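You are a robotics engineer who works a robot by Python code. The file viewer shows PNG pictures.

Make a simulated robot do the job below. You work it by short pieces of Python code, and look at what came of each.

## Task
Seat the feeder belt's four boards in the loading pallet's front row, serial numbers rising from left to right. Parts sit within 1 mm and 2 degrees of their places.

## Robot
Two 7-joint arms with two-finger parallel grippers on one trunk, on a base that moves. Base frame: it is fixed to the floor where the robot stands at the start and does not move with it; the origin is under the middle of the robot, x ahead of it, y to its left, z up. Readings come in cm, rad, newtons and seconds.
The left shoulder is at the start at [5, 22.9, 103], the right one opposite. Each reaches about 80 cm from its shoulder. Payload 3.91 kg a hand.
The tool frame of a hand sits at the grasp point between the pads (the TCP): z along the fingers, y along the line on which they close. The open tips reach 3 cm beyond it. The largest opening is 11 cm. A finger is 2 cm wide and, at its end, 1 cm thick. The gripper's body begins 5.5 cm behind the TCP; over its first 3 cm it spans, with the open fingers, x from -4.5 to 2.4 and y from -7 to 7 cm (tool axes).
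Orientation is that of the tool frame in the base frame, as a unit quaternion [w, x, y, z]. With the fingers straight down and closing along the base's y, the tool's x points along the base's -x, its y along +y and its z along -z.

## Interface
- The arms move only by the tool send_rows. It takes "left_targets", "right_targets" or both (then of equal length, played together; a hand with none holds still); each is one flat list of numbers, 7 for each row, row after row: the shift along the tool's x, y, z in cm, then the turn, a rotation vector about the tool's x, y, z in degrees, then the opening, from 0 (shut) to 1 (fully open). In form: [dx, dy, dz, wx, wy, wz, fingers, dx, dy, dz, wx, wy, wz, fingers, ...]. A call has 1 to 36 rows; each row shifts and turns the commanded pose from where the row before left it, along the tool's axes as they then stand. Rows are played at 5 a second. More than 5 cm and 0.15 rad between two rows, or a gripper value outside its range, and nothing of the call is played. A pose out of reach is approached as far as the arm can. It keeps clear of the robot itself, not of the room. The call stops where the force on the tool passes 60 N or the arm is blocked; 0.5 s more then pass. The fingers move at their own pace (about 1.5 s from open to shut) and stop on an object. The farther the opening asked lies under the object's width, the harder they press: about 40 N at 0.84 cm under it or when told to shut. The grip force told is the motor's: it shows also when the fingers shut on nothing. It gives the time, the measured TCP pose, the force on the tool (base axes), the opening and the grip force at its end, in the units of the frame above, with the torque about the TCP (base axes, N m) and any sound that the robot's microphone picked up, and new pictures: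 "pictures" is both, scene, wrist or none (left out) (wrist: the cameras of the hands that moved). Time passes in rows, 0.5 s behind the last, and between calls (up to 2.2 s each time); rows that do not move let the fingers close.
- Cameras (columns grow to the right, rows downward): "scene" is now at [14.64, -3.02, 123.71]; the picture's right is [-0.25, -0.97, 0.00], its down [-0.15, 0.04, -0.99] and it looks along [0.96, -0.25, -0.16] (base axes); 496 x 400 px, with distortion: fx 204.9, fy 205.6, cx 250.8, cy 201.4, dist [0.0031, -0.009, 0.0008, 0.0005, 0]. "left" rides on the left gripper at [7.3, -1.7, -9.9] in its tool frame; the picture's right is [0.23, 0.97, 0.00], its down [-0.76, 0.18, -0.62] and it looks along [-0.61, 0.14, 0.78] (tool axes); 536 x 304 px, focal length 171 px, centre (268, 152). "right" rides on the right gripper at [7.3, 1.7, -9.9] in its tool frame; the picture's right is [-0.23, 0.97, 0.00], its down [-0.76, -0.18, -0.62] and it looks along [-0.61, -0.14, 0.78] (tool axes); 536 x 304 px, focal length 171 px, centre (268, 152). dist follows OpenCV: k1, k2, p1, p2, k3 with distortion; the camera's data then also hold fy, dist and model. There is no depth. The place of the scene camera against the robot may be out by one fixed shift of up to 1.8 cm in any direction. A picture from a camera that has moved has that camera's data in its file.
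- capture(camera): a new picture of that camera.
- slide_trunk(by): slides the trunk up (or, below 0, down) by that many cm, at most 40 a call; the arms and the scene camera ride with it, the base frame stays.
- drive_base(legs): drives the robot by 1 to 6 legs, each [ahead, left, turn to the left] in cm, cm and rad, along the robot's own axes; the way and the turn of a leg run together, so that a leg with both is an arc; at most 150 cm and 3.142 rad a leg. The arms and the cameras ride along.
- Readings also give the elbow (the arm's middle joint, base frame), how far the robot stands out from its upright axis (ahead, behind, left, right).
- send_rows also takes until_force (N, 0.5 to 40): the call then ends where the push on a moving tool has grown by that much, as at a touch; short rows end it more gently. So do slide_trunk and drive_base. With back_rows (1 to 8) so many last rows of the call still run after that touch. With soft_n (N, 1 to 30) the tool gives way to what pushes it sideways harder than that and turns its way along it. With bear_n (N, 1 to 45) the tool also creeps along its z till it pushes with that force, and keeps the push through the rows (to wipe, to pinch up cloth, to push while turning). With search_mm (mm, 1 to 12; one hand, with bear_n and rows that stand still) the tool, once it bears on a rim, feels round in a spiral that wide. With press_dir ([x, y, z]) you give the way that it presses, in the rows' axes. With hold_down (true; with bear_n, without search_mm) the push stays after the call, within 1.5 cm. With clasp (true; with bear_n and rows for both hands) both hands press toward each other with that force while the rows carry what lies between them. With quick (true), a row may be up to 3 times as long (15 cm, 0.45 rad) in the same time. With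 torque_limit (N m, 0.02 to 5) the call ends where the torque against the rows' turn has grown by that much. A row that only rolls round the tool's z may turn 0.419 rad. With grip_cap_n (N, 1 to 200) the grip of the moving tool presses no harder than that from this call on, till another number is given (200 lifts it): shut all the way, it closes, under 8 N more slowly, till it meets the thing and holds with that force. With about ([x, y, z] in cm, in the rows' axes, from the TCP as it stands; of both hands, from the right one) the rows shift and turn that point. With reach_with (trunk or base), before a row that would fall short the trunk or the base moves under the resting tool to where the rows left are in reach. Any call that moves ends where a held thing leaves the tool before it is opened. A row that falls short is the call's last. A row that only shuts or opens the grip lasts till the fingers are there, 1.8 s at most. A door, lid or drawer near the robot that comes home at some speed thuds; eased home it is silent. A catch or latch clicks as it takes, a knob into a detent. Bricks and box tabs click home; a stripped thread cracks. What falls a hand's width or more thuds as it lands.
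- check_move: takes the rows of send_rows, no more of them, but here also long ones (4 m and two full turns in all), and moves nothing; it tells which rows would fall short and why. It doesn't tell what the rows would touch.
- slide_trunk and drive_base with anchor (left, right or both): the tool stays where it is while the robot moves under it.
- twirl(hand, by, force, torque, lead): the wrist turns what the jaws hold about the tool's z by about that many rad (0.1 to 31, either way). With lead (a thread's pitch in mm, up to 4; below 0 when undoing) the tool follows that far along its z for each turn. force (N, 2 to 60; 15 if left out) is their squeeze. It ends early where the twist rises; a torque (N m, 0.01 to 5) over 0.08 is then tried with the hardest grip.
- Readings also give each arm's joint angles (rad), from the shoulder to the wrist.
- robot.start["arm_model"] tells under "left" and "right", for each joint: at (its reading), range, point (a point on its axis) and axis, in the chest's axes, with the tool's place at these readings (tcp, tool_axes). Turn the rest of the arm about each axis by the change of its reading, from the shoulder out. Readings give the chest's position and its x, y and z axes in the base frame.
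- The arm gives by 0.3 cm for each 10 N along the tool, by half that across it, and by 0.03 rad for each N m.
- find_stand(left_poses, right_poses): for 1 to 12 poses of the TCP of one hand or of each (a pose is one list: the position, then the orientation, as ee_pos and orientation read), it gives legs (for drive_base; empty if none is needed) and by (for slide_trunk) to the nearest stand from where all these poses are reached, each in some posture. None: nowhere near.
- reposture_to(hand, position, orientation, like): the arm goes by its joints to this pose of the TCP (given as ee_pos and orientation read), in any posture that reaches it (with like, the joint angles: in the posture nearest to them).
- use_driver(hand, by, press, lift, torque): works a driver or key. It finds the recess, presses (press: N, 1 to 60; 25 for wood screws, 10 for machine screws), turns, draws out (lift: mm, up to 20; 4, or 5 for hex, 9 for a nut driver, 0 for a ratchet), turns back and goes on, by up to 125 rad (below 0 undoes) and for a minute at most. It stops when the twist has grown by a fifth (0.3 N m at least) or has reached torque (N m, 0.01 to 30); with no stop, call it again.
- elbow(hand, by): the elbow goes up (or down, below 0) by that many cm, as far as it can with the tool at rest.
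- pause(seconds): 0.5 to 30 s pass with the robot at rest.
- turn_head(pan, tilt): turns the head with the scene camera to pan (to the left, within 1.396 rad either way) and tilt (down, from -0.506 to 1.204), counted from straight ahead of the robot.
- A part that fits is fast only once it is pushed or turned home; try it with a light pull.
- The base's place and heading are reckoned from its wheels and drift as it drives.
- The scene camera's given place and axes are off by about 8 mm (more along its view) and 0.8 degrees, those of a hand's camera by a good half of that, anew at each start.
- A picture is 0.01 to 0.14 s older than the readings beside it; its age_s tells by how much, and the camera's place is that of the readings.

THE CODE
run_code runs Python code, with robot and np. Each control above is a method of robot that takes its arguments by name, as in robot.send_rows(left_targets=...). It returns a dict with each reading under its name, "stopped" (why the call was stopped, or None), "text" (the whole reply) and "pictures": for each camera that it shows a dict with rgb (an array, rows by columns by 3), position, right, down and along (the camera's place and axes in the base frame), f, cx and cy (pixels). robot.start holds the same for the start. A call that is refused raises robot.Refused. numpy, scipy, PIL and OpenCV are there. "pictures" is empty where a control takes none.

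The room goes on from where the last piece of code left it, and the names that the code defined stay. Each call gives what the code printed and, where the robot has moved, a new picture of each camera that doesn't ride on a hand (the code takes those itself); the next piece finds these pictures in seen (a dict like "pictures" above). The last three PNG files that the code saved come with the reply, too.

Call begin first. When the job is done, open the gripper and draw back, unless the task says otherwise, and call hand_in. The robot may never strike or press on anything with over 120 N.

Request:
begin()

```text
The code runs in /workdir/runs/start0.
time_s: 0.0
left_ee_pos: [34.85, 6.11, 126.43]
left_orientation: [0.001, -0.002, 1.0, -0.001]
left_ft_force: [-0.3, 0.0, -0.6]
left_torque: [0.01, 0.0, -0.02]
left_width: 11.01
left_gripper_force: 0.0
left_joint angles: [2.733, 0.175, -1.962, 1.075, 2.649, -2.011, 0.92]
left_elbow: [17.73, 26.49, 130.84]
right_ee_pos: [39.22, -25.37, 120.69]
right_orientation: [-0.001, 0.001, 1.0, 0.0]
right_ft_force: [-0.4, -0.1, -0.5]
right_torque: [0.0, -0.02, 0.0]
right_width: 10.99
right_gripper_force: 0.0
right_joint angles: [2.691, 0.648, -2.072, 1.339, -0.789, 2.011, -2.498]
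right_elbow: [16.99, -40.28, 125.84]
trunk travel left (down, up): [-25.0, 25.3]
robot x, y, heading: [-0.01, -0.1, -0.0]
stands out: [44.0, 29.5, 33.8, 47.5]
chest position: [0.03, 0.02, 103.03]
chest axes: [[1.0, 0.0, 0.0], [0.0, 1.0, 0.0], [0.0, 0.0, 1.0]]
head pan, tilt: [-0.253, 0.161]
at 0 s; pictures: scene
```

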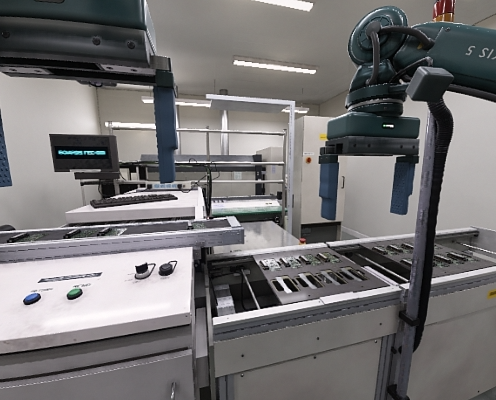

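```python
from PIL import Image
import cv2, json
print(robot.start.keys())
print({k:v for k,v in robot.start.items() if k not in ('pictures','text')})
def save(p,name,s=2):
    im=Image.fromarray(p['rgb']); im=im.resize((im.width*s,im.height*s),Image.LANCZOS); im.save(name)
for c in ['left','right','scene']:
    r=robot.capture(camera=c)
    p=r['pictures'][c]
    print(c,{k:v for k,v in p.items() if k!='rgb'})
    save(p,c+'.png')
```

```text
dict_keys(['stopped', 'text', 'time_s', 'left_ee_pos', 'left_orientation', 'left_ft_force', 'left_torque', 'left_width', 'left_gripper_force', 'left_joint angles', 'left_elbow', 'right_ee_pos', 'right_orientation', 'right_ft_force', 'right_torque', 'right_width', 'right_gripper_force', 'right_joint angles', 'right_elbow', 'trunk travel left (down, up)', 'robot x, y, heading', 'stands out', 'chest position', 'chest axes', 'head pan, tilt', 'pictures', 'arm_model'])
{'stopped': None, 'time_s': 0.0, 'left_ee_pos': [34.85, 6.11, 126.43], 'left_orientation': [0.001, -0.002, 1.0, -0.001], 'left_ft_force': [-0.3, 0.0, -0.6], 'left_torque': [0.01, 0.0, -0.02], 'left_width': 11.01, 'left_gripper_force': 0.0, 'left_joint angles': [2.733, 0.175, -1.962, 1.075, 2.649, -2.011, 0.92], 'left_elbow': [17.73, 26.49, 130.84], 'right_ee_pos': [39.22, -25.37, 120.69], 'right_orientation': [-0.001, 0.001, 1.0, 0.0], 'right_ft_force': [-0.4, -0.1, -0.5], 'right_torque': [0.0, -0.02, 0.0], 'right_width': 10.99, 'right_gripper_force': 0.0, 'right_joint angles': [2.691, 0.648, -2.072, 1.339, -0.789, 2.011, -2.498], 'right_elbow': [16.99, -40.28, 125.84], 'trunk travel left (down, up)': [-25.0, 25.3], 'robot x, y, heading': [-0.01, -0.1, -0.0], 'stands out': [44.0, 29.5, 33.8, 47.5], 'chest position': [0.03, 0.02, 103.03], 'chest axes': [[1.0, 0.0, 0.0], [0.0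, 1.0, 0.0], [0.0, 0.0, 1.0]], 'head pan, tilt': [-0.253, 0.161], 'arm_model': {'left': {'at': [2.73353, 0.17488, -1.96175, 1.0753, 2.64889, -2.0101, 0.91909], 'range': [[-1.15192, 2.96706], [-0.40143, 2.56563], [-2.56563, 2.56563], [0.03491, 2.51327], [-2.86234, 2.86234], [-2.00713, 2.00713], [-3.00197, 3.00197]], 'point': [[5.0, 16.46, 0.0], [5.0, 22.9, 0.0], [8.63, 24.52, 8.41], [17.94, 26.47, 28.01], [23.51, 20.75, 33.7], [34.73, 6.1, 42.4], [34.73, 6.09, 36.9]], 'axis': [[0.0, -1.0, 0.0], [-0.9179, 0.0, 0.3969], [-0.3908, -0.174, -0.9039], [0.8223, 0.3752, -0.4278], [-0.5497, 0.7182, -0.4266], [-0.7941, -0.6078, -0.0001], [-0.001, 0.0012, 1.0]], 'slides': [False, False, False, False, False, False, False], 'tcp': [34.75, 6.08, 23.4], 'tool_axes': [[-1.0, -0.0016, -0.001], [-0.0016, 1.0, -0.0012], [0.001, -0.0012, -1.0]]}, 'right': {'at': [2.69182, 0.64769, -2.07136, 1.33902, -0.78924, 2.00992, -2.49792], 'range': [[-1.15192, 2.96706], [-0.40143, 2.56563], [-2.56563, 2.56563], [0.03491, 2.51327], [-2.86234, 2.86234], [-2.00713, 2.00713], [-3.00197, 3.00197]], 'point': [[5.0, -16.46, 0.0], [5.0, -22.9, 0.0], [8.23, -28.51, 6.68], [17.07, -40.2, 22.8], [24.4, -36.49, 28.16], [39.17, -25.43, 36.85], [39.18, -25.43, 31.35]], 'axis': [[0.0, -1.0, 0.0], [0.9005, 0.0, -0.4348], [0.3468, -0.6033, 0.7181], [-0.6641, 0.3827, 0.6422], [0.7243, 0.5423, 0.4258], [-0.5993, 0.8005, 0.0], [0.0006, 0.0004, -1.0]], 'slides': [False, False, False, False, False, False, False], 'tcp': [39.19, -25.42, 17.85], 'tool_axes': [[-1.0, 0.0009, -0.0006], [0.0009, 1.0, 0.0004], [0.0006, 0.0004, -1.0]]}}}
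left {'position': array([ 27.44,   4.44, 136.29]), 'right': array([-2.306e-01,  9.731e-01,  2.000e-04]), 'down': array([0.7608, 0.1801, 0.6235]), 'along': array([ 0.6067,  0.1439, -0.7818]), 'f': 170.6, 'cx': 268.0, 'cy': 152.0, 'age_s': 0.047}
right {'position': array([ 31.78, -23.81, 130.74]), 'right': array([0.2264, 0.974 , 0.0018]), 'down': array([ 0.762 , -0.1782,  0.6227]), 'along': array([ 0.6068, -0.1396, -0.7826]), 'f': 170.6, 'cx': 268.0, 'cy': 152.0, 'age_s': 0.018}
scene {'position': array([ 14.64,  -3.02, 123.71]), 'right': array([-0.2497, -0.9683,  0.    ]), 'down': array([-0.1543,  0.0398, -0.9872]), 'along': array([ 0.956 , -0.2465, -0.1593]), 'f': 204.9, 'cx': 250.8, 'cy': 201.4, 'fy': 205.6, 'dist': array([ 0.0031, -0.009 ,  0.0008,  0.0005,  0.    ]), 'model': 'radial', 'age_s': 0.043}
at 0 s; pictures: left.png, right.png, scene.png
```

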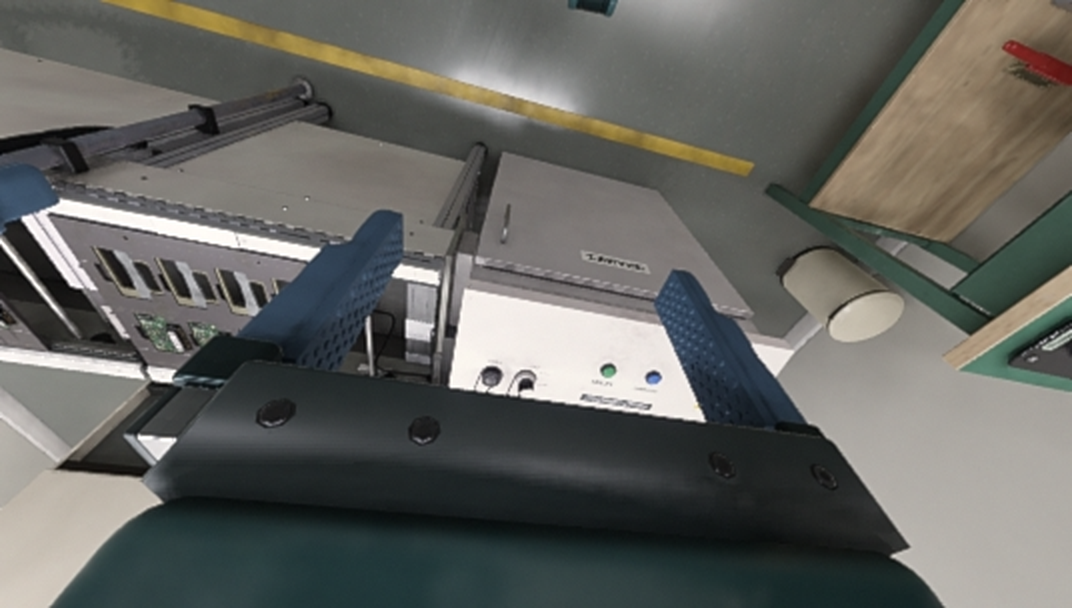

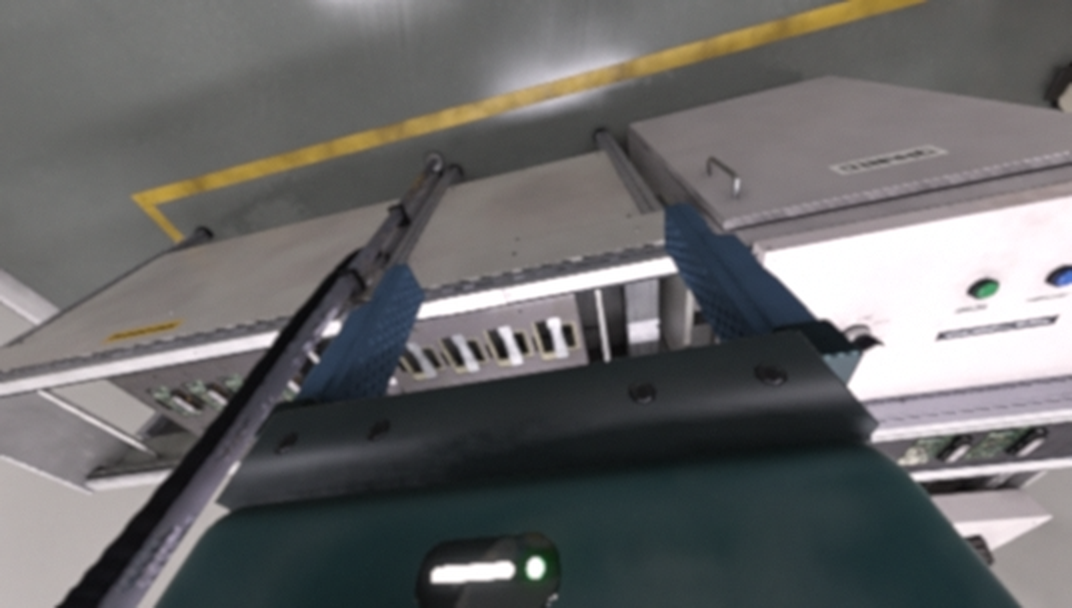

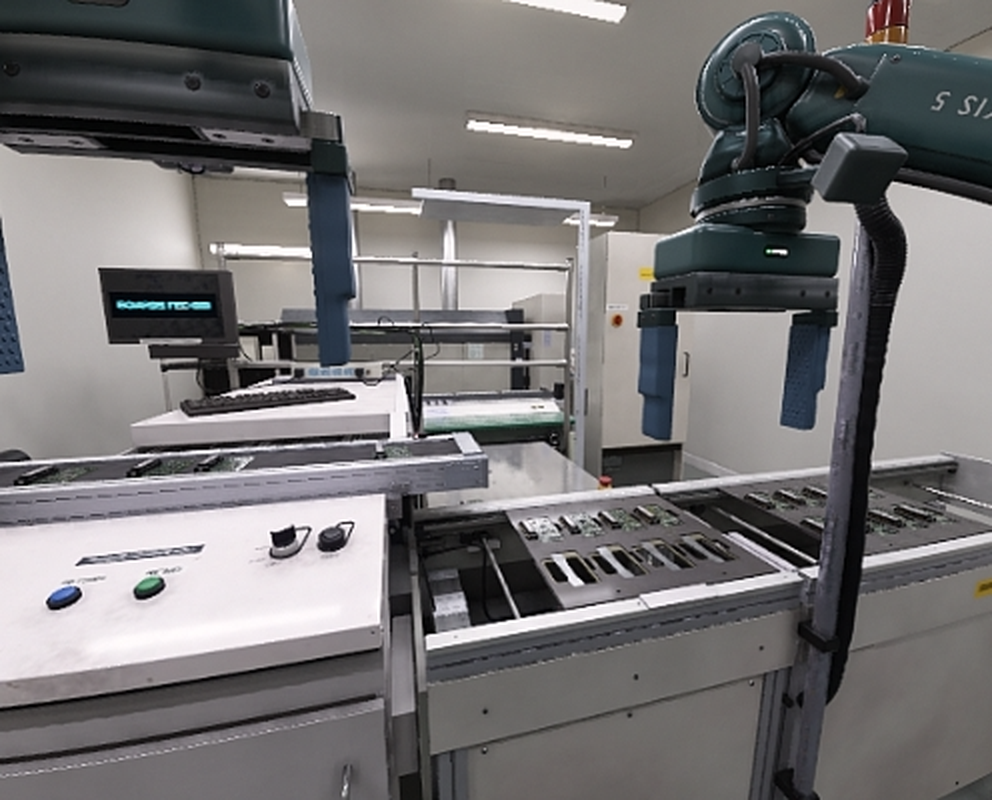

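```python
for i,(pan,tilt) in enumerate([(0.5,0.45),(-0.3,0.6),(-1.0,0.5)]):
    r=robot.turn_head(pan=pan,tilt=tilt)
    p=r['pictures']['scene']; save(p,f's{i}.png')
    print({k:v for k,v in p.items() if k!='rgb'})
```

```text
{'position': array([ 13.25,   5.64, 120.24]), 'right': array([ 0.4791, -0.8778,  0.    ]), 'down': array([-0.3808, -0.2078, -0.901 ]), 'along': array([ 0.7909,  0.4317, -0.4338]), 'f': 204.9, 'cx': 250.8, 'cy': 201.4, 'fy': 205.6, 'dist': array([ 0.0031, -0.009 ,  0.0008,  0.0005,  0.    ]), 'model': 'radial', 'age_s': 0.039}
{'position': array([ 13.63,  -3.3 , 118.51]), 'right': array([-0.2952, -0.9554,  0.    ]), 'down': array([-0.5389,  0.1665, -0.8257]), 'along': array([ 0.7889, -0.2437, -0.5641]), 'f': 204.9, 'cx': 250.8, 'cy': 201.4, 'fy': 205.6, 'dist': array([ 0.0031, -0.009 ,  0.0008,  0.0005,  0.    ]), 'model': 'radial', 'age_s': 0.032}
{'position': array([  9.2 ,  -9.75, 119.63]), 'right': array([-0.8411, -0.5409,  0.    ]), 'down': array([-0.2596,  0.4036, -0.8773]), 'along': array([ 0.4745, -0.7379, -0.4799]), 'f': 204.9, 'cx': 250.8, 'cy': 201.4, 'fy': 205.6, 'dist': array([ 0.0031, -0.009 ,  0.0008,  0.0005,  0.    ]), 'model': 'radial', 'age_s': 0.032}
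at 4 s; pictures: scene, s0.png, s1.png, s2.png
```

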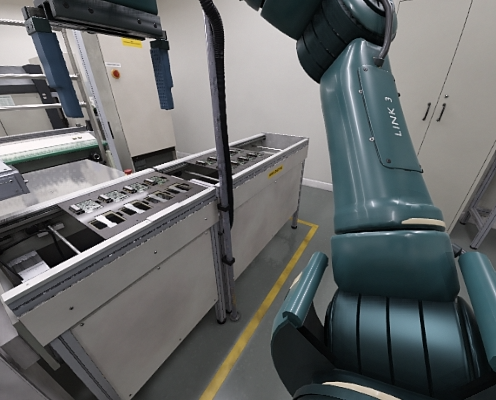

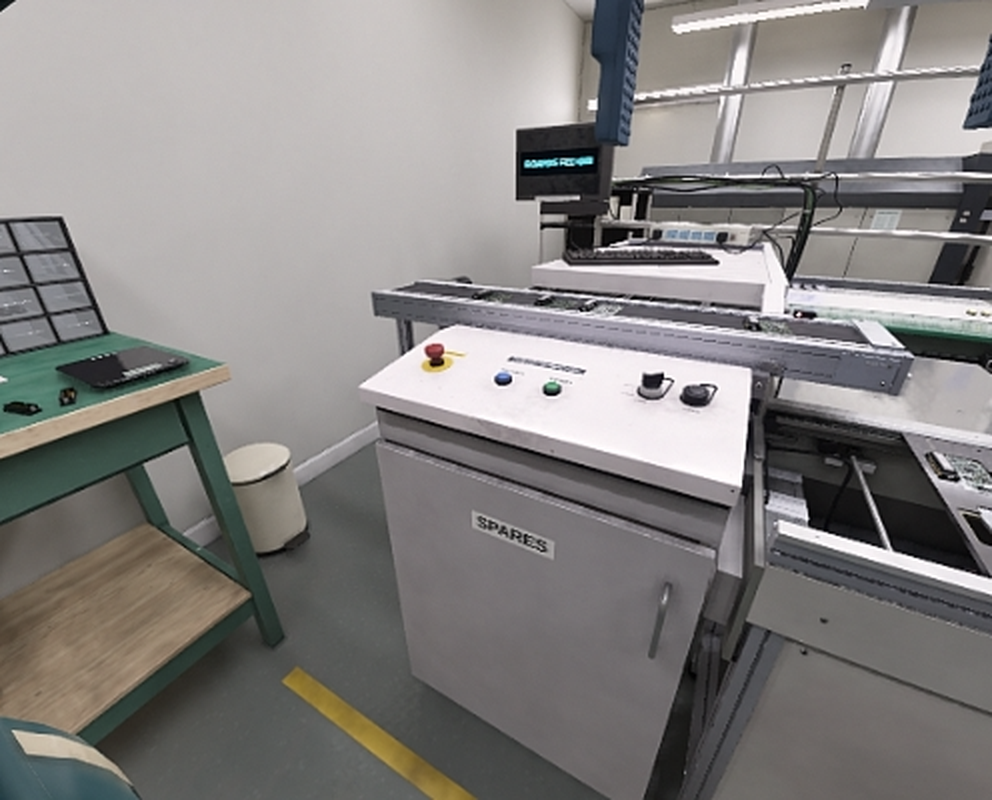

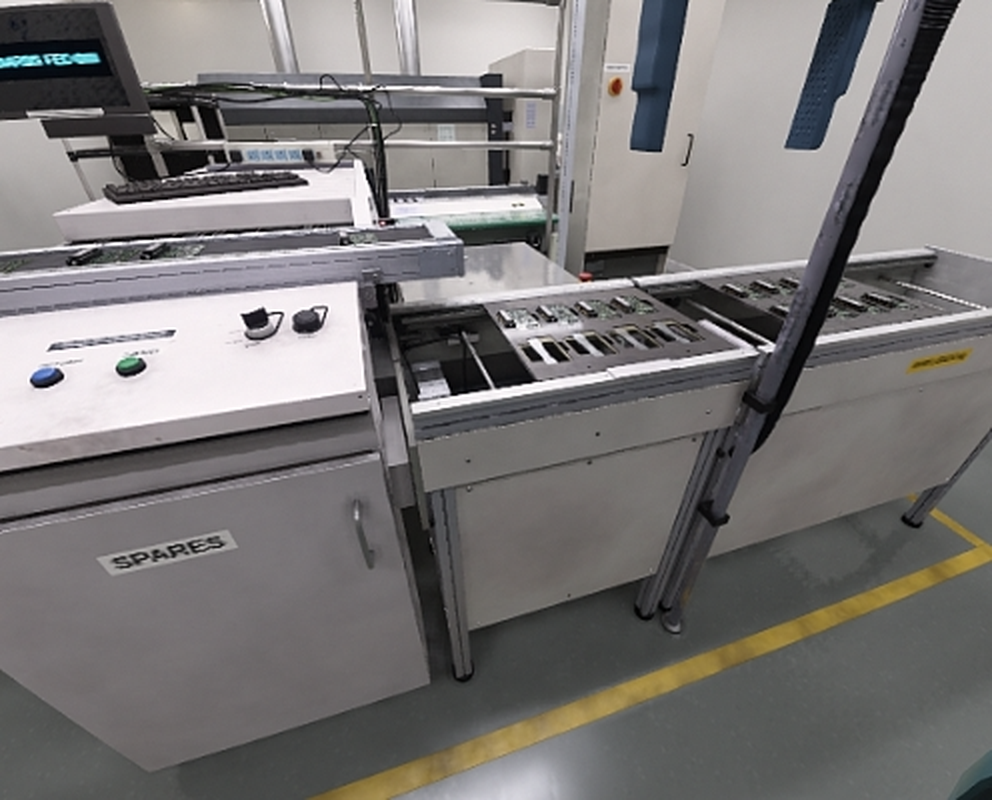

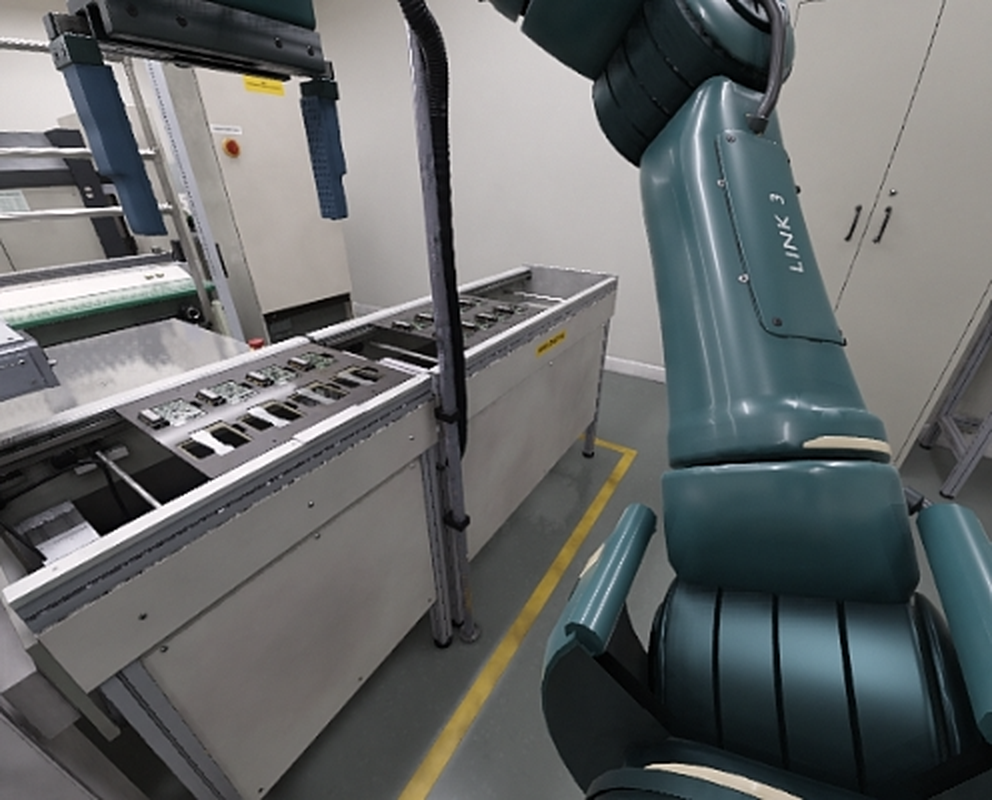

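```python
from scipy.spatial.transform import Rotation as Rot
P={}
def ray(p,u,v):
    if 'dist' in p:
        K=np.array([[p['f'],0,p['cx']],[0,p['fy'],p['cy']],[0,0,1]])
        x,y=cv2.undistortPoints(np.array([[[u,v]]],float),K,np.array(p['dist']))[0,0]
    else:
        x=(u-p['cx'])/p['f']; y=(v-p['cy'])/p['f']
    d=np.array(p['along'])+x*np.array(p['right'])+y*np.array(p['down'])
    return np.array(p['position'],float),d/np.linalg.norm(d)
def onz(p,u,v,z):
    o,d=ray(p,u,v); return o+d*(z-o[2])/d[2]
def tri(*obs):
    A=np.zeros((3,3));b=np.zeros(3);R=[]
    for p,u,v in obs:
        o,d=ray(p,u,v);M=np.eye(3)-np.outer(d,d);A+=M;b+=M@o;R.append((o,M))
    X=np.linalg.solve(A,b)
    return X,[round(float(np.linalg.norm(M@(X-o))),2) for o,M in R]
def proj(p,X):
    d=np.asarray(X,float)-np.array(p['position'])
    x=d@p['right'];y=d@p['down'];z=d@p['along']
    return np.stack([p['cx']+p['f']*x/z,p['cy']+p.get('fy',p['f'])*y/z],-1)
def crop(p,name,box,s=6):
    im=Image.fromarray(p['rgb']).crop(box); im=im.resize((im.width*s,im.height*s),Image.BICUBIC); im.save(name)
np.set_printoptions(precision=3,suppress=True,linewidth=150)
r=robot.turn_head(pan=-0.1,tilt=0.55); P['a']=r['pictures']['scene']
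r=robot.slide_trunk(by=24); print(r['text'])
r=robot.turn_head(pan=-0.1,tilt=0.7); P['b']=r['pictures']['scene']
save(P['a'],'a.png'); save(P['b'],'b.png')
```

```text
time_s: 9.5
left_ee_pos: [34.67, 6.14, 150.38]
left_orientation: [0.0, -0.002, 1.0, -0.001]
left_ft_force: [0.1, -0.6, 0.6]
left_torque: [0.02, 0.01, 0.0]
left_width: 11.01
left_gripper_force: 0.0
left_joint angles: [2.733, 0.169, -1.962, 1.063, 2.649, -2.018, 0.916]
left_elbow: [17.79, 26.26, 154.8]
right_ee_pos: [39.32, -25.39, 144.77]
right_orientation: [-0.001, 0.001, 1.0, 0.0]
right_ft_force: [1.1, 0.4, 1.2]
right_torque: [0.02, 0.03, -0.04]
right_width: 10.99
right_gripper_force: 0.0
right_joint angles: [2.691, 0.642, -2.068, 1.326, -0.789, 2.018, -2.501]
right_elbow: [17.07, -40.08, 149.66]
trunk travel left (down, up): [-49.0, 1.3]
robot x, y, heading: [-0.01, -0.1, -0.0]
stands out: [44.0, 29.5, 33.6, 47.3]
chest position: [0.04, -0.08, 126.68]
chest axes: [[1.0, 0.0, -0.0002], [0.0, 1.0, 0.0], [0.0002, 0.0, 1.0]]
head pan, tilt: [-0.099, 0.55]
at 11 s; pictures: scene, a.png, b.png
```

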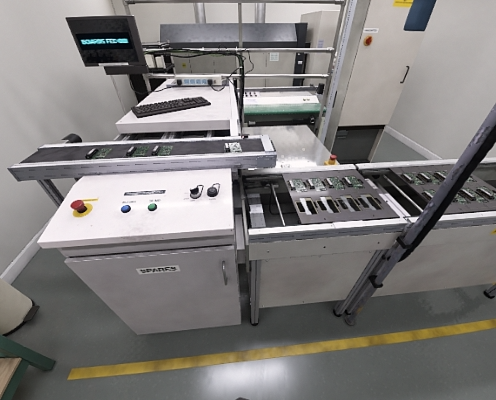

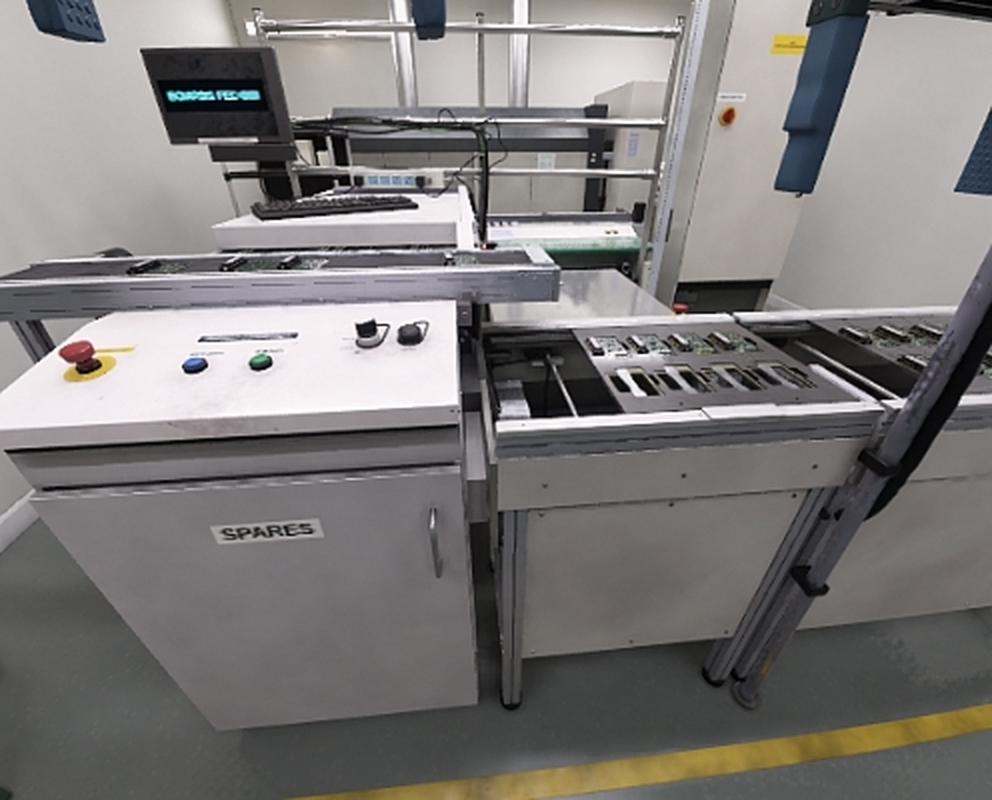

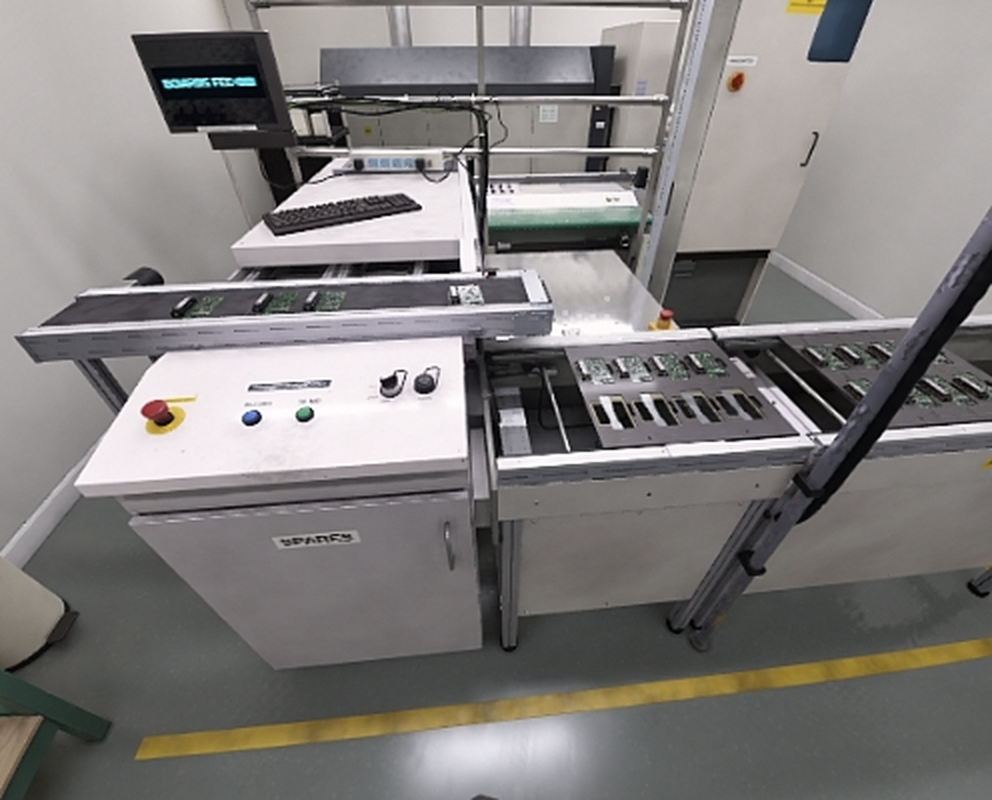

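```python
pairs={'beltRfrontTop':((559,268),(552,310)),'beltRfrontBot':((559,300),(551,333)),'b4':((461,260),(466,294)),'b1':((157,267),(198,307)),'b2':((247,264),(275,303)),'b3':((301,262),(324,300)),
'green':((261,361),(304,413)),'blue':((195,365),(251,416)),'estop':((77,351),(154,408)),'consoleFR':((458,406),(467,457)),'consoleFL':((0,432),(75,484)),
'palletFL':((627,414),(603,448)),'palletBL':((571,328),(564,348)),'palletBR':((738,323),(708,338)),'convFL':((497,422),(498,459)),'pocket1':((634,381),(614,411)),'pocket4':((783,374),(741,404)),
'poleclamp':((878,463),(807,486)),'polefoot':((747,695),(702,640)),'cabBR':((478,704),(482,648)),'cabBL':((216,729),(275,668)),'monBR':((294,143),(292,129)),'monBL':((169,143),(169,132)), 'knob':((409,333),(425,383))}
for k,(a,b) in pairs.items():
    print(k,*tri((P['a'],a[0]/2,a[1]/2),(P['b'],b[0]/2,b[1]/2)))
crop(P['b'],'c1.png',(60,120,290,180),5)
crop(P['b'],'c2.png',(260,150,430,240),6)
crop(P['a'],'c3.png',(50,10,170,90),8)
```

```text
beltRfrontTop [ 90.71  -19.442 100.536] [0.02, 0.02]
beltRfrontBot [ 92.434 -20.198  93.954] [0.14, 0.14]
b4 [101.09   -1.562 100.099] [0.09, 0.09]
b1 [ 99.506  55.692 100.604] [0.16, 0.16]
b2 [ 99.861  39.672 100.578] [0.04, 0.04]
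b3 [ 99.937  29.449 100.693] [0.1, 0.1]
green [70.982 28.193 93.272] [0.07, 0.07]
blue [71.591 37.648 92.835] [0.0, 0.0]
estop [72.199 52.891 95.512] [0.02, 0.02]
consoleFR [60.056  0.04  90.686] [0.01, 0.01]
consoleFL [65.241 64.819 86.679] [1.71, 1.71]
palletFL [ 65.889 -25.897  84.016] [0.11, 0.11]
palletBL [ 99.731 -25.433  85.092] [0.06, 0.06]
palletBR [100.895 -65.073  84.613] [0.78, 0.78]
convFL [64.324 -5.452 84.912] [0.01, 0.01]
pocket1 [ 76.295 -31.216  83.925] [0.04, 0.04]
pocket4 [ 75.151 -58.641  84.539] [0.0, 0.0]
poleclamp [ 58.571 -65.828  76.889] [0.03, 0.03]
polefoot [ 59.552 -71.053  -3.41 ] [0.08, 0.08]
cabBR [61.265  0.049  5.099] [0.09, 0.09]
cabBL [61.066 59.875  7.094] [0.06, 0.06]
monBR [197.602  56.992 121.699] [0.16, 0.16]
monBL [194.775  98.589 122.067] [0.06, 0.06]
knob [75.246  7.15  95.013] [0.08, 0.08]
at 11 s; pictures: c1.png, c2.png, c3.png
```

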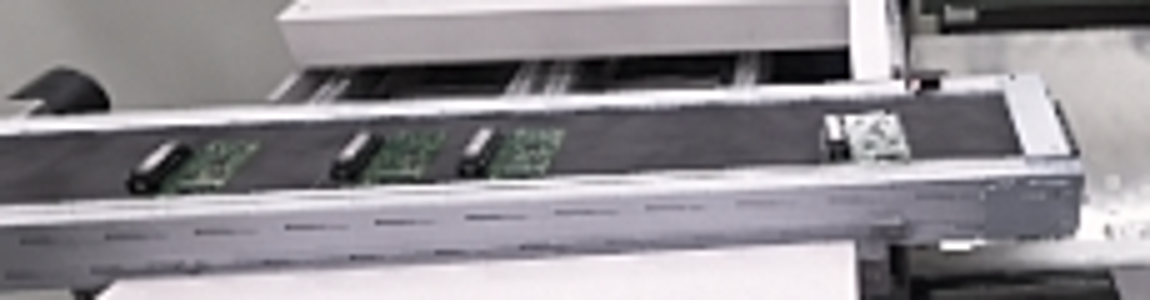

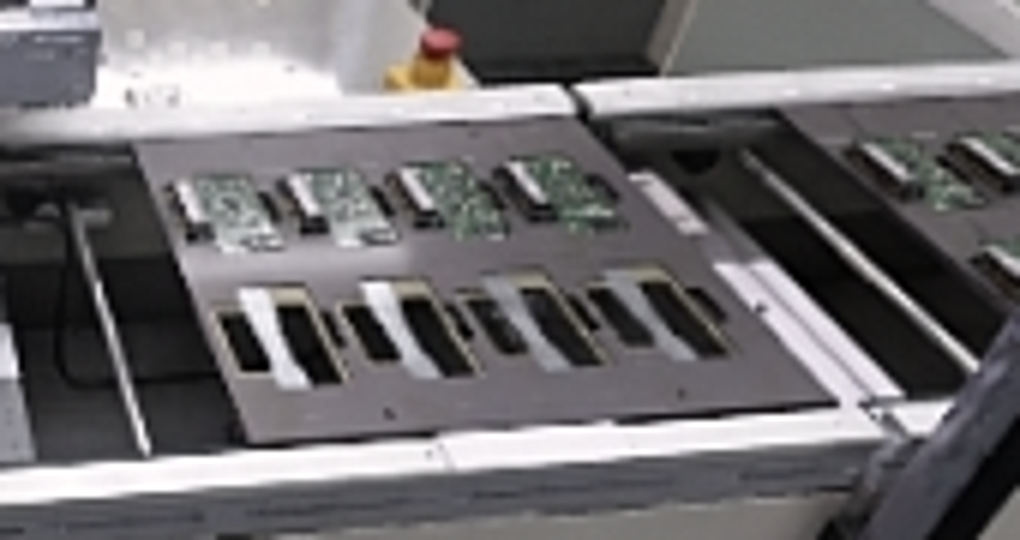

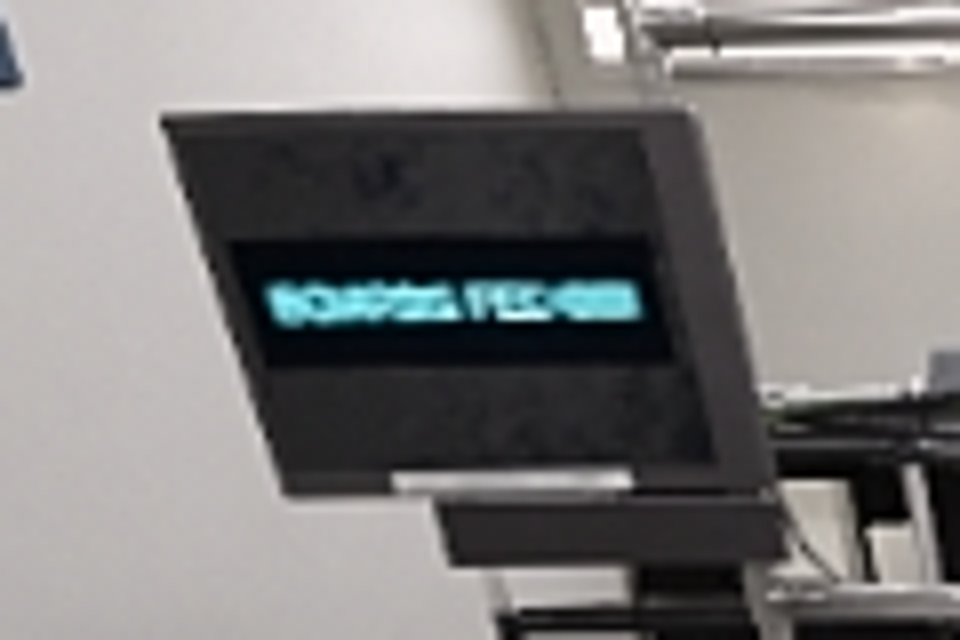

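```python
r=robot.turn_head(pan=0,tilt=1.2); P['c']=r['pictures']['scene']; save(P['c'],'a.png')
Q0=[0,0,1,0]
for pos in ([100,56,103],[100,40,103],[100,0,103],[76,-31,87],[76,-59,87]):
    r=robot.find_stand(left_poses=[pos+Q0]); print(pos,r['text'])
r=robot.turn_head(pan=-0.9,tilt=-0.1); P['d']=r['pictures']['scene']; save(P['d'],'b.png')
```

```text
[100, 56, 103] legs: [[30.0, 37.5, 0.0], [0.0, 0.0, -1.047]]
by: 0.0
[100, 40, 103] legs: [[30.0, 22.5, 0.0], [0.0, 0.0, -1.047]]
by: 0.0
[100, 0, 103] legs: [[30.0, 0.0, 0.0], [0.0, 0.0, -1.047]]
by: 0.0
[76, -31, 87] legs: [[30.0, -30.0, 0.0]]
by: -10.0
[76, -59, 87] legs: [[30.0, -45.0, 0.0], [0.0, 0.0, -0.524]]
by: 0.0
at 14 s; pictures: scene, a.png, b.png
```

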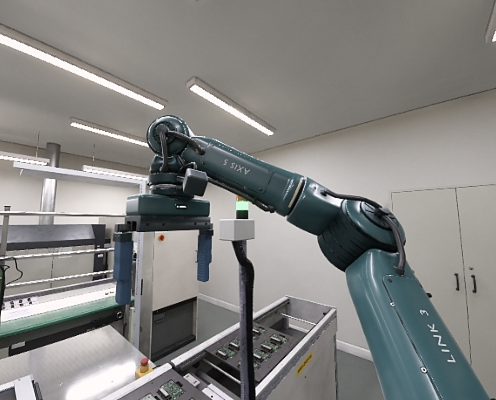

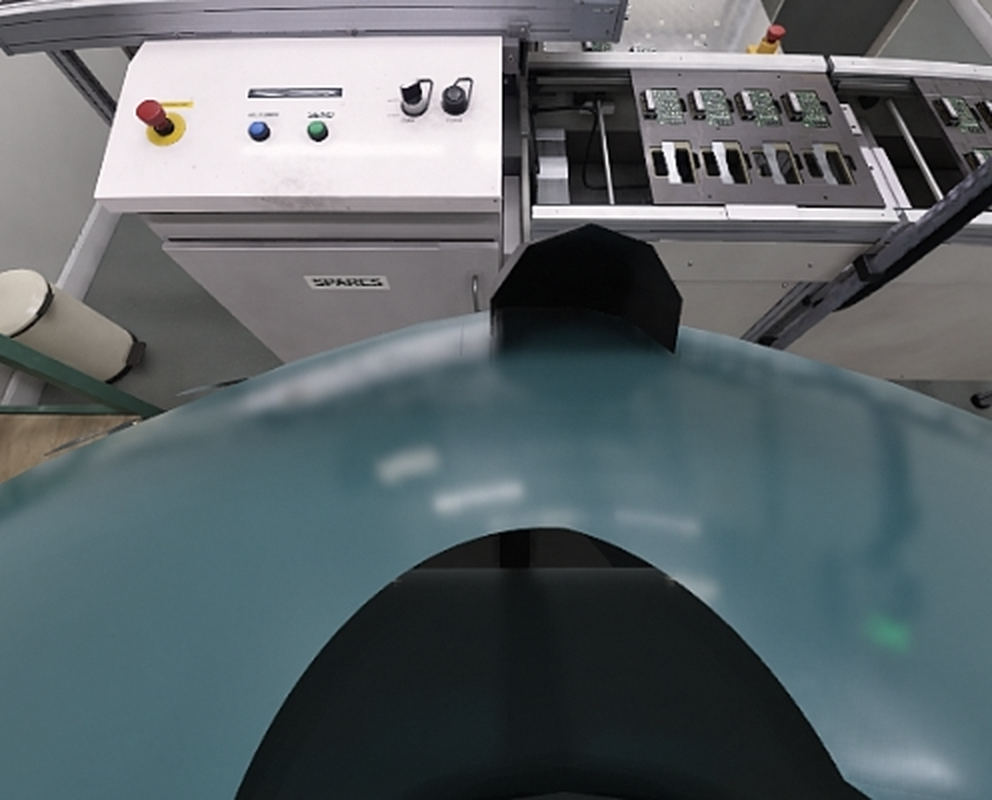

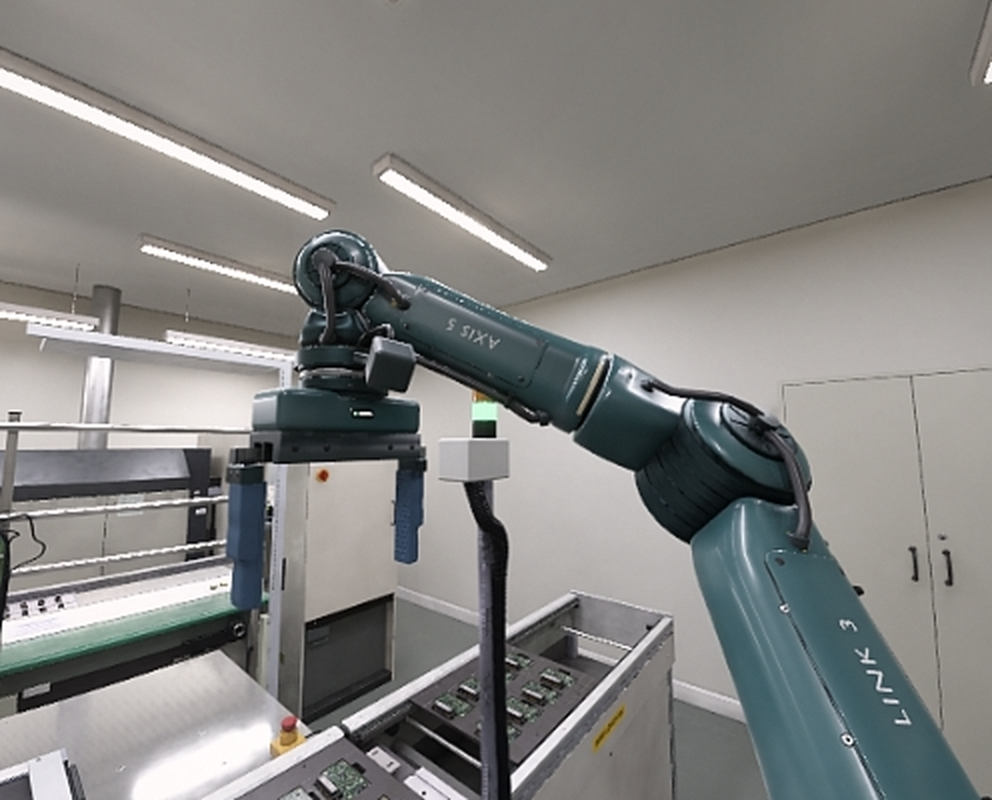

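```python
AM=robot.start['arm_model']
def q2R(q): return Rot.from_quat([q[1],q[2],q[3],q[0]]).as_matrix()
def R2q(R):
    x,y,z,w=Rot.from_matrix(R).as_quat(); return [float(w),float(x),float(y),float(z)]
def fk(hand,q,full=False):
    m=AM[hand]; R=np.eye(3); t=np.zeros(3); pts=[]
    for i in range(7):
        p=np.array(m['point'][i]); a=np.array(m['axis'][i]); a=a/np.linalg.norm(a)
        pts.append(R@p+t)
        Ri=Rot.from_rotvec(a*(q[i]-m['at'][i])).as_matrix()
        t=R@(p-Ri@p)+t; R=R@Ri
    tcp=R@np.array(m['tcp'])+t; Rt=R@np.array(m['tool_axes']).T
    return (tcp,Rt,np.array(pts)) if full else (tcp,Rt)
from scipy.optimize import least_squares
def ik(hand,pos,R,q0,w=0.02):
    rg=np.array(AM[hand]['range']); q0=np.clip(q0,rg[:,0]+0.02,rg[:,1]-0.02)
    def f(q):
        p,Rt=fk(hand,q); return np.r_[p-pos,30*Rot.from_matrix(Rt@R.T).as_rotvec(),w*(q-q0)]
    s=least_squares(f,q0,bounds=(rg[:,0]+0.01,rg[:,1]-0.01)); return s.x,np.linalg.norm(s.fun[:6])
S={}
def upd(r):
    S.update({k:v for k,v in r.items() if k not in('pictures',)}); return r
def brief(r,h='left'):
    print('t',r['time_s'],'stop',r['stopped'],'| pos',r[h+'_ee_pos'],'q',r[h+'_orientation'],'F',r[h+'_ft_force'],'T',r[h+'_torque'],'w',r[h+'_width'],'g',r[h+'_gripper_force'],'\n   J',r[h+'_joint angles'],'elb',r[h+'_elbow'],'base',r['robot x, y, heading'],'chest',r['chest position'],'out',r['stands out'])
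r=upd(robot.pause(seconds=0.5)); print(r['text'])
RD=q2R([0,0,1,0])
for q in ([0,0.1,0,0.1,0,0,0],[0,0.1,0,1.5,0,0,0],[-0.6,0.1,0,2.0,0,0,0],[-0.6,0.1,0,2.0,0,1.2,0],[-0.6,0.1,0,2.0,0,-1.2,0]):
    for h in ('left','right'):
        p,R,pts=fk(h,q,True); print(h,q,'tcp',p,'elb',pts[3],'wr',pts[5],'z',R[:,2],'x',R[:,0])
```

```text
time_s: 14.3
left_ee_pos: [34.75, 6.08, 150.32]
left_orientation: [0.001, -0.002, 1.0, -0.001]
left_ft_force: [-0.3, -0.1, 0.3]
left_mean force: [-0.19, -0.18, 0.31]
left_torque: [0.0, -0.02, 0.02]
left_width: 11.01
left_gripper_force: 0.1
left_joint angles: [2.735, 0.169, -1.962, 1.059, 2.649, -2.019, 0.915]
left_elbow: [18.17, 26.43, 154.74]
right_ee_pos: [39.29, -25.38, 144.78]
right_orientation: [-0.001, 0.001, 1.0, 0.0]
right_ft_force: [0.6, 0.2, -0.1]
right_mean force: [0.31, 0.05, 0.03]
right_torque: [0.0, 0.01, -0.01]
right_width: 10.99
right_gripper_force: 0.1
right_joint angles: [2.691, 0.642, -2.068, 1.326, -0.789, 2.018, -2.501]
right_elbow: [17.07, -40.08, 149.66]
trunk travel left (down, up): [-49.0, 1.3]
robot x, y, heading: [-0.01, -0.1, -0.0]
stands out: [44.0, 29.5, 33.6, 47.3]
chest position: [0.02, -0.08, 126.68]
chest axes: [[1.0, 0.0, 0.0], [0.0, 1.0, 0.0], [0.0, 0.0, 1.0]]
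head pan, tilt: [-0.902, -0.098]
left [0, 0.1, 0, 0.1, 0, 0, 0] tcp [  9.915  30.88  -79.55 ] elb [  7.011  25.993 -30.841] wr [  8.01   28.996 -60.74 ] z [ 0.1    0.099 -0.99 ] x [-0.995  0.01  -0.099]
right [0, 0.1, 0, 0.1, 0, 0, 0] tcp [  9.872 -30.87  -79.555] elb [  6.988 -26.    -30.842] wr [  7.981 -28.995 -60.742] z [ 0.1   -0.099 -0.99 ] x [-0.995 -0.01  -0.099]
left [0, 0.1, 0, 1.5, 0, 0, 0] tcp [ 55.745  26.542 -36.272] elb [  7.011  25.993 -30.841] wr [ 36.792  26.41  -34.943] z [ 0.998  0.007 -0.07 ] x [-0.071  0.1   -0.993]
right [0, 0.1, 0, 1.5, 0, 0, 0] tcp [ 55.721 -26.529 -36.295] elb [  6.988 -26.    -30.842] wr [ 36.769 -26.407 -34.951] z [ 0.997 -0.007 -0.071] x [-0.071 -0.1   -0.992]
left [-0.6, 0.1, 0, 2.0, 0, 0, 0] tcp [ 37.139  24.144 -36.962] elb [-10.755  25.993 -26.59 ] wr [ 18.436  24.935 -33.708] z [ 0.984 -0.042 -0.172] x [-0.167  0.091 -0.982]
right [-0.6, 0.1, 0, 2.0, 0, 0, 0] tcp [ 37.116 -24.129 -36.972] elb [-10.774 -26.    -26.577] wr [ 18.416 -24.931 -33.703] z [ 0.984  0.042 -0.172] x [-0.168 -0.091 -0.982]
left [-0.6, 0.1, 0, 2.0, 0, 1.2, 0] tcp [ 28.17   23.039 -17.502] elb [-10.755  25.993 -26.59 ] wr [ 18.436  24.935 -33.708] z [ 0.513 -0.1    0.853] x [ 0.857 -0.006 -0.516]
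right [-0.6, 0.1, 0, 2.0, 0, 1.2, 0] tcp [ 28.162 -23.026 -17.505] elb [-10.774 -26.    -26.577] wr [ 18.416 -24.931 -33.703] z [0.513 0.1   0.853] x [ 0.857  0.006 -0.516]
left [-0.6, 0.1, 0, 2.0, 0, -1.2, 0] tcp [ 22.257  26.257 -52.273] elb [-10.755  25.993 -26.59 ] wr [ 18.436  24.935 -33.708] z [ 0.201  0.07  -0.977] x [-0.978  0.072 -0.196]
right [-0.6, 0.1, 0, 2.0, 0, -1.2, 0] tcp [ 22.221 -26.241 -52.272] elb [-10.774 -26.    -26.577] wr [ 18.416 -24.931 -33.703] z [ 0.2   -0.069 -0.977] x [-0.978 -0.072 -0.195]
at 14 s; pictures: scene
```

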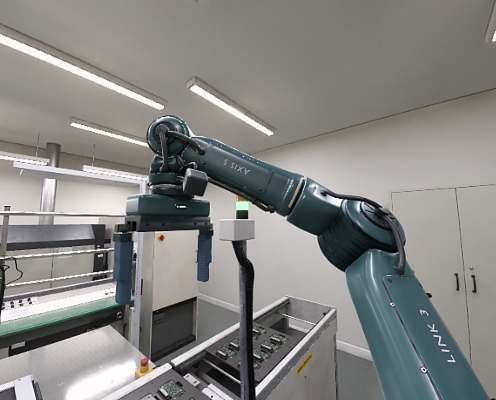

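```python
def chest():
    return np.array(S['chest position']),np.array(S['chest axes']).T
def go_q(hand,q):
    p,R=fk(hand,q); c,Rc=chest()
    return upd(robot.reposture_to(hand=hand,position=list(map(float,c+Rc@p)),orientation=R2q(Rc@R),like=list(map(float,q))))
qR=[-0.8,0.15,0,2.2,0,-1.4,0]
print(fk('right',qR,True))
try:
    r=go_q('right',qR); brief(r,'right')
except robot.Refused as e: print('ref',e)
r=robot.capture(camera='right'); save(r['pictures']['right'],'a.png')
```

```text
(array([ 13.589, -27.104, -48.884]), array([[-0.994, -0.107,  0.005],
       [-0.107,  0.989, -0.104],
       [ 0.006, -0.104, -0.995]]), array([[  5.   , -16.46 ,   0.   ],
       [  5.   , -22.9  ,   0.   ],
       [ -1.601, -24.287,  -6.405],
       [-15.601, -27.537, -22.779],
       [ -6.511, -26.929, -26.416],
       [ 13.49 , -25.137, -29.987],
       [ 13.515, -25.704, -35.457]]))
t 22.5 stop None | pos [13.72, -27.12, 77.8] q [0.001, -0.053, 0.997, -0.053] F [-0.8, -1.0, 0.6] T [0.01, 0.0, 0.0] w 10.99 g 0.1 
   J [-0.799, 0.162, -0.007, 2.189, 0.002, -1.389, 0.016] elb [-15.69, -27.96, 104.15] base [-0.01, -0.1, -0.0] chest [0.02, -0.04, 127.01] out [39.5, 29.5, 33.8, 34.2]
at 22 s; pictures: scene, a.png
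```

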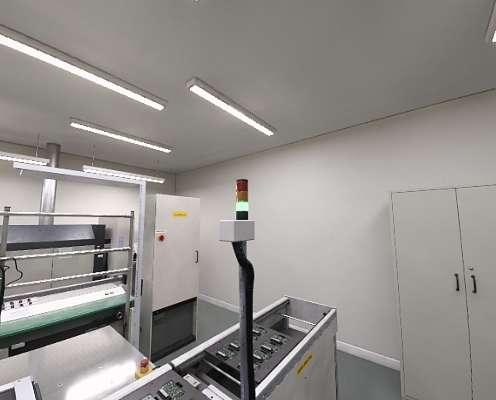

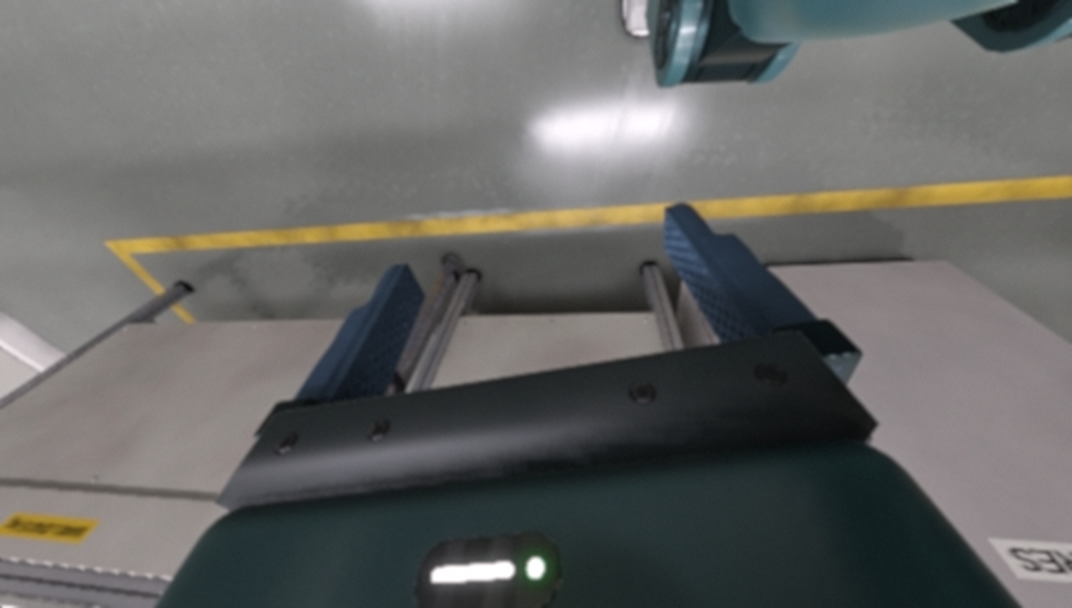

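```python
def Rz(a): return Rot.from_rotvec([0,0,a]).as_matrix()
def ik_all(hand,pos,R,n=40,seed=0):
    rg=np.array(AM[hand]['range']); rng=np.random.default_rng(seed); out=[]
    mid=rg.mean(1); half=(rg[:,1]-rg[:,0])/2
    for i in range(n):
        q0=rng.uniform(rg[:,0]+.1,rg[:,1]-.1)
        def f(q):
            p,Rt=fk(hand,q); return np.r_[p-pos,30*Rot.from_matrix(Rt@R.T).as_rotvec(),0.1*((q-mid)/half)**2]
        s=least_squares(f,q0,bounds=(rg[:,0]+0.01,rg[:,1]-0.01),max_nfev=80)
        if np.linalg.norm(s.fun[:6])<0.1 and not any(np.abs(s.x-o).max()<0.3 for o in out): out.append(s.x)
    return out
hd=-0.87
for name,w,base,cz in [('belt',[100,30,104],[26,15],122),('pallet',[76,-45,88],[20,-35],115)]:
    pos=Rz(-hd)@(np.array(w,float)-np.array(base+[cz])); R=Rz(-hd)@RD
    print(name,pos)
    for q in ik_all('left',pos,R,12):
        print('  ',q,'elbow',Rz(hd)@fk('left',q,True)[2][3]+np.array(base+[cz]))
```

```text
belt [ 36.252  66.233 -18.   ]
   [ 1.721  0.39   1.701  1.146 -1.775 -1.46  -0.645] elbow [ 74.959  13.603 125.925]
   [-0.778  2.444 -0.713  1.146  0.134  1.01   2.992] elbow [ 73.78   26.316 137.258]
   [-0.391  1.846  0.02   1.146 -1.172  1.341 -2.685] elbow [ 72.795  41.29  129.054]
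   [ 1.136  1.5   -1.054  1.146 -1.632  1.633 -2.636] elbow [ 72.83   42.763 121.247]
   [ 0.661  1.453 -0.481  1.146  1.41  -1.699  0.499] elbow [ 72.882  42.512 119.503]
   [ 0.999  1.493 -0.899  1.146  1.491 -1.646  0.505] elbow [ 72.84   42.729 120.91 ]
   [1.767 0.396 1.752 1.146 1.297 1.416 2.507] elbow [ 74.913  13.924 127.083]
pallet [ 43.754  36.354 -27.   ]
   [ 1.202  1.186 -1.364  1.767  1.41  -1.464  1.445] elbow [ 70.307 -15.696 110.535]
   [ 1.919 -0.348  2.281  1.767 -1.834 -0.955 -0.346] elbow [ 52.015 -51.59  123.898]
   [-0.948  2.232  0.417  1.768 -1.258  0.907 -1.741] elbow [ 70.043 -21.654 124.979]
   [ 1.284  1.191 -1.467  1.767 -1.707  1.431 -1.691] elbow [ 70.454 -15.789 111.427]
   [ 1.948 -0.323  2.322  1.767  1.27   0.918  2.809] elbow [ 52.493 -51.103 124.734]
at 22 s; pictures: none, as the robot has not moved
```

```python
HD=-0.87
q,e=ik('left',np.array([30,45,-8.]),Rz(-HD)@RD,np.array([1.3,1.2,-1.4,1.7,1.5,-1.6,1.2])); print(q,e)
r=go_q('left',q); brief(r)
def drive_to(x,y,hd=None,**kw):
    bx,by,bh=S['robot x, y, heading']
    d=Rz(-bh)@np.array([x-bx,y-by,0])
    legs=[]
    if np.hypot(d[0],d[1])>0.3: legs.append([float(d[0]),float(d[1]),0.0])
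    if hd is not None and abs(hd-bh)>0.01: legs.append([0,0,float(hd-bh)])
    return upd(robot.drive_base(legs=legs,**kw))
r=drive_to(10,-15,HD); brief(r)
r=upd(robot.turn_head(pan=0.6,tilt=0.75)); save(r['pictures']['scene'],'a.png')
r=robot.capture(camera='left'); save(r['pictures']['left'],'b.png')
```

```text
[ 1.529  1.692 -1.151  2.049  1.756 -1.902  1.259] 1.3489767004293941e-05
t 26.2 stop None | pos [30.08, 44.9, 119.28] q [0.001, -0.42, 0.907, -0.002] F [1.1, -0.1, -0.2] T [-0.02, 0.0, 0.01] w 11.01 g 0.1 
   J [1.695, 1.693, -1.328, 2.059, 1.733, -1.897, 1.258] elb [3.21, 54.16, 128.42] base [-0.01, -0.1, -0.0] chest [-0.06, 0.13, 127.88] out [36.1, 29.5, 59.8, 34.2]
t 30.3 stop None | pos [63.77, -9.29, 119.04] q [0.0, 0.005, 1.0, 0.0] F [-0.3, 0.8, 0.4] T [-0.03, -0.06, -0.03] w 11.01 g 0.2 
   J [1.693, 1.693, -1.33, 2.059, 1.733, -1.895, 1.258] elb [53.51, 17.15, 128.07] base [9.99, -14.9, -0.877] chest [10.18, -14.81, 127.91] out [36.1, 29.5, 59.7, 34.2]
at 32 s; pictures: scene, a.png, b.png
```

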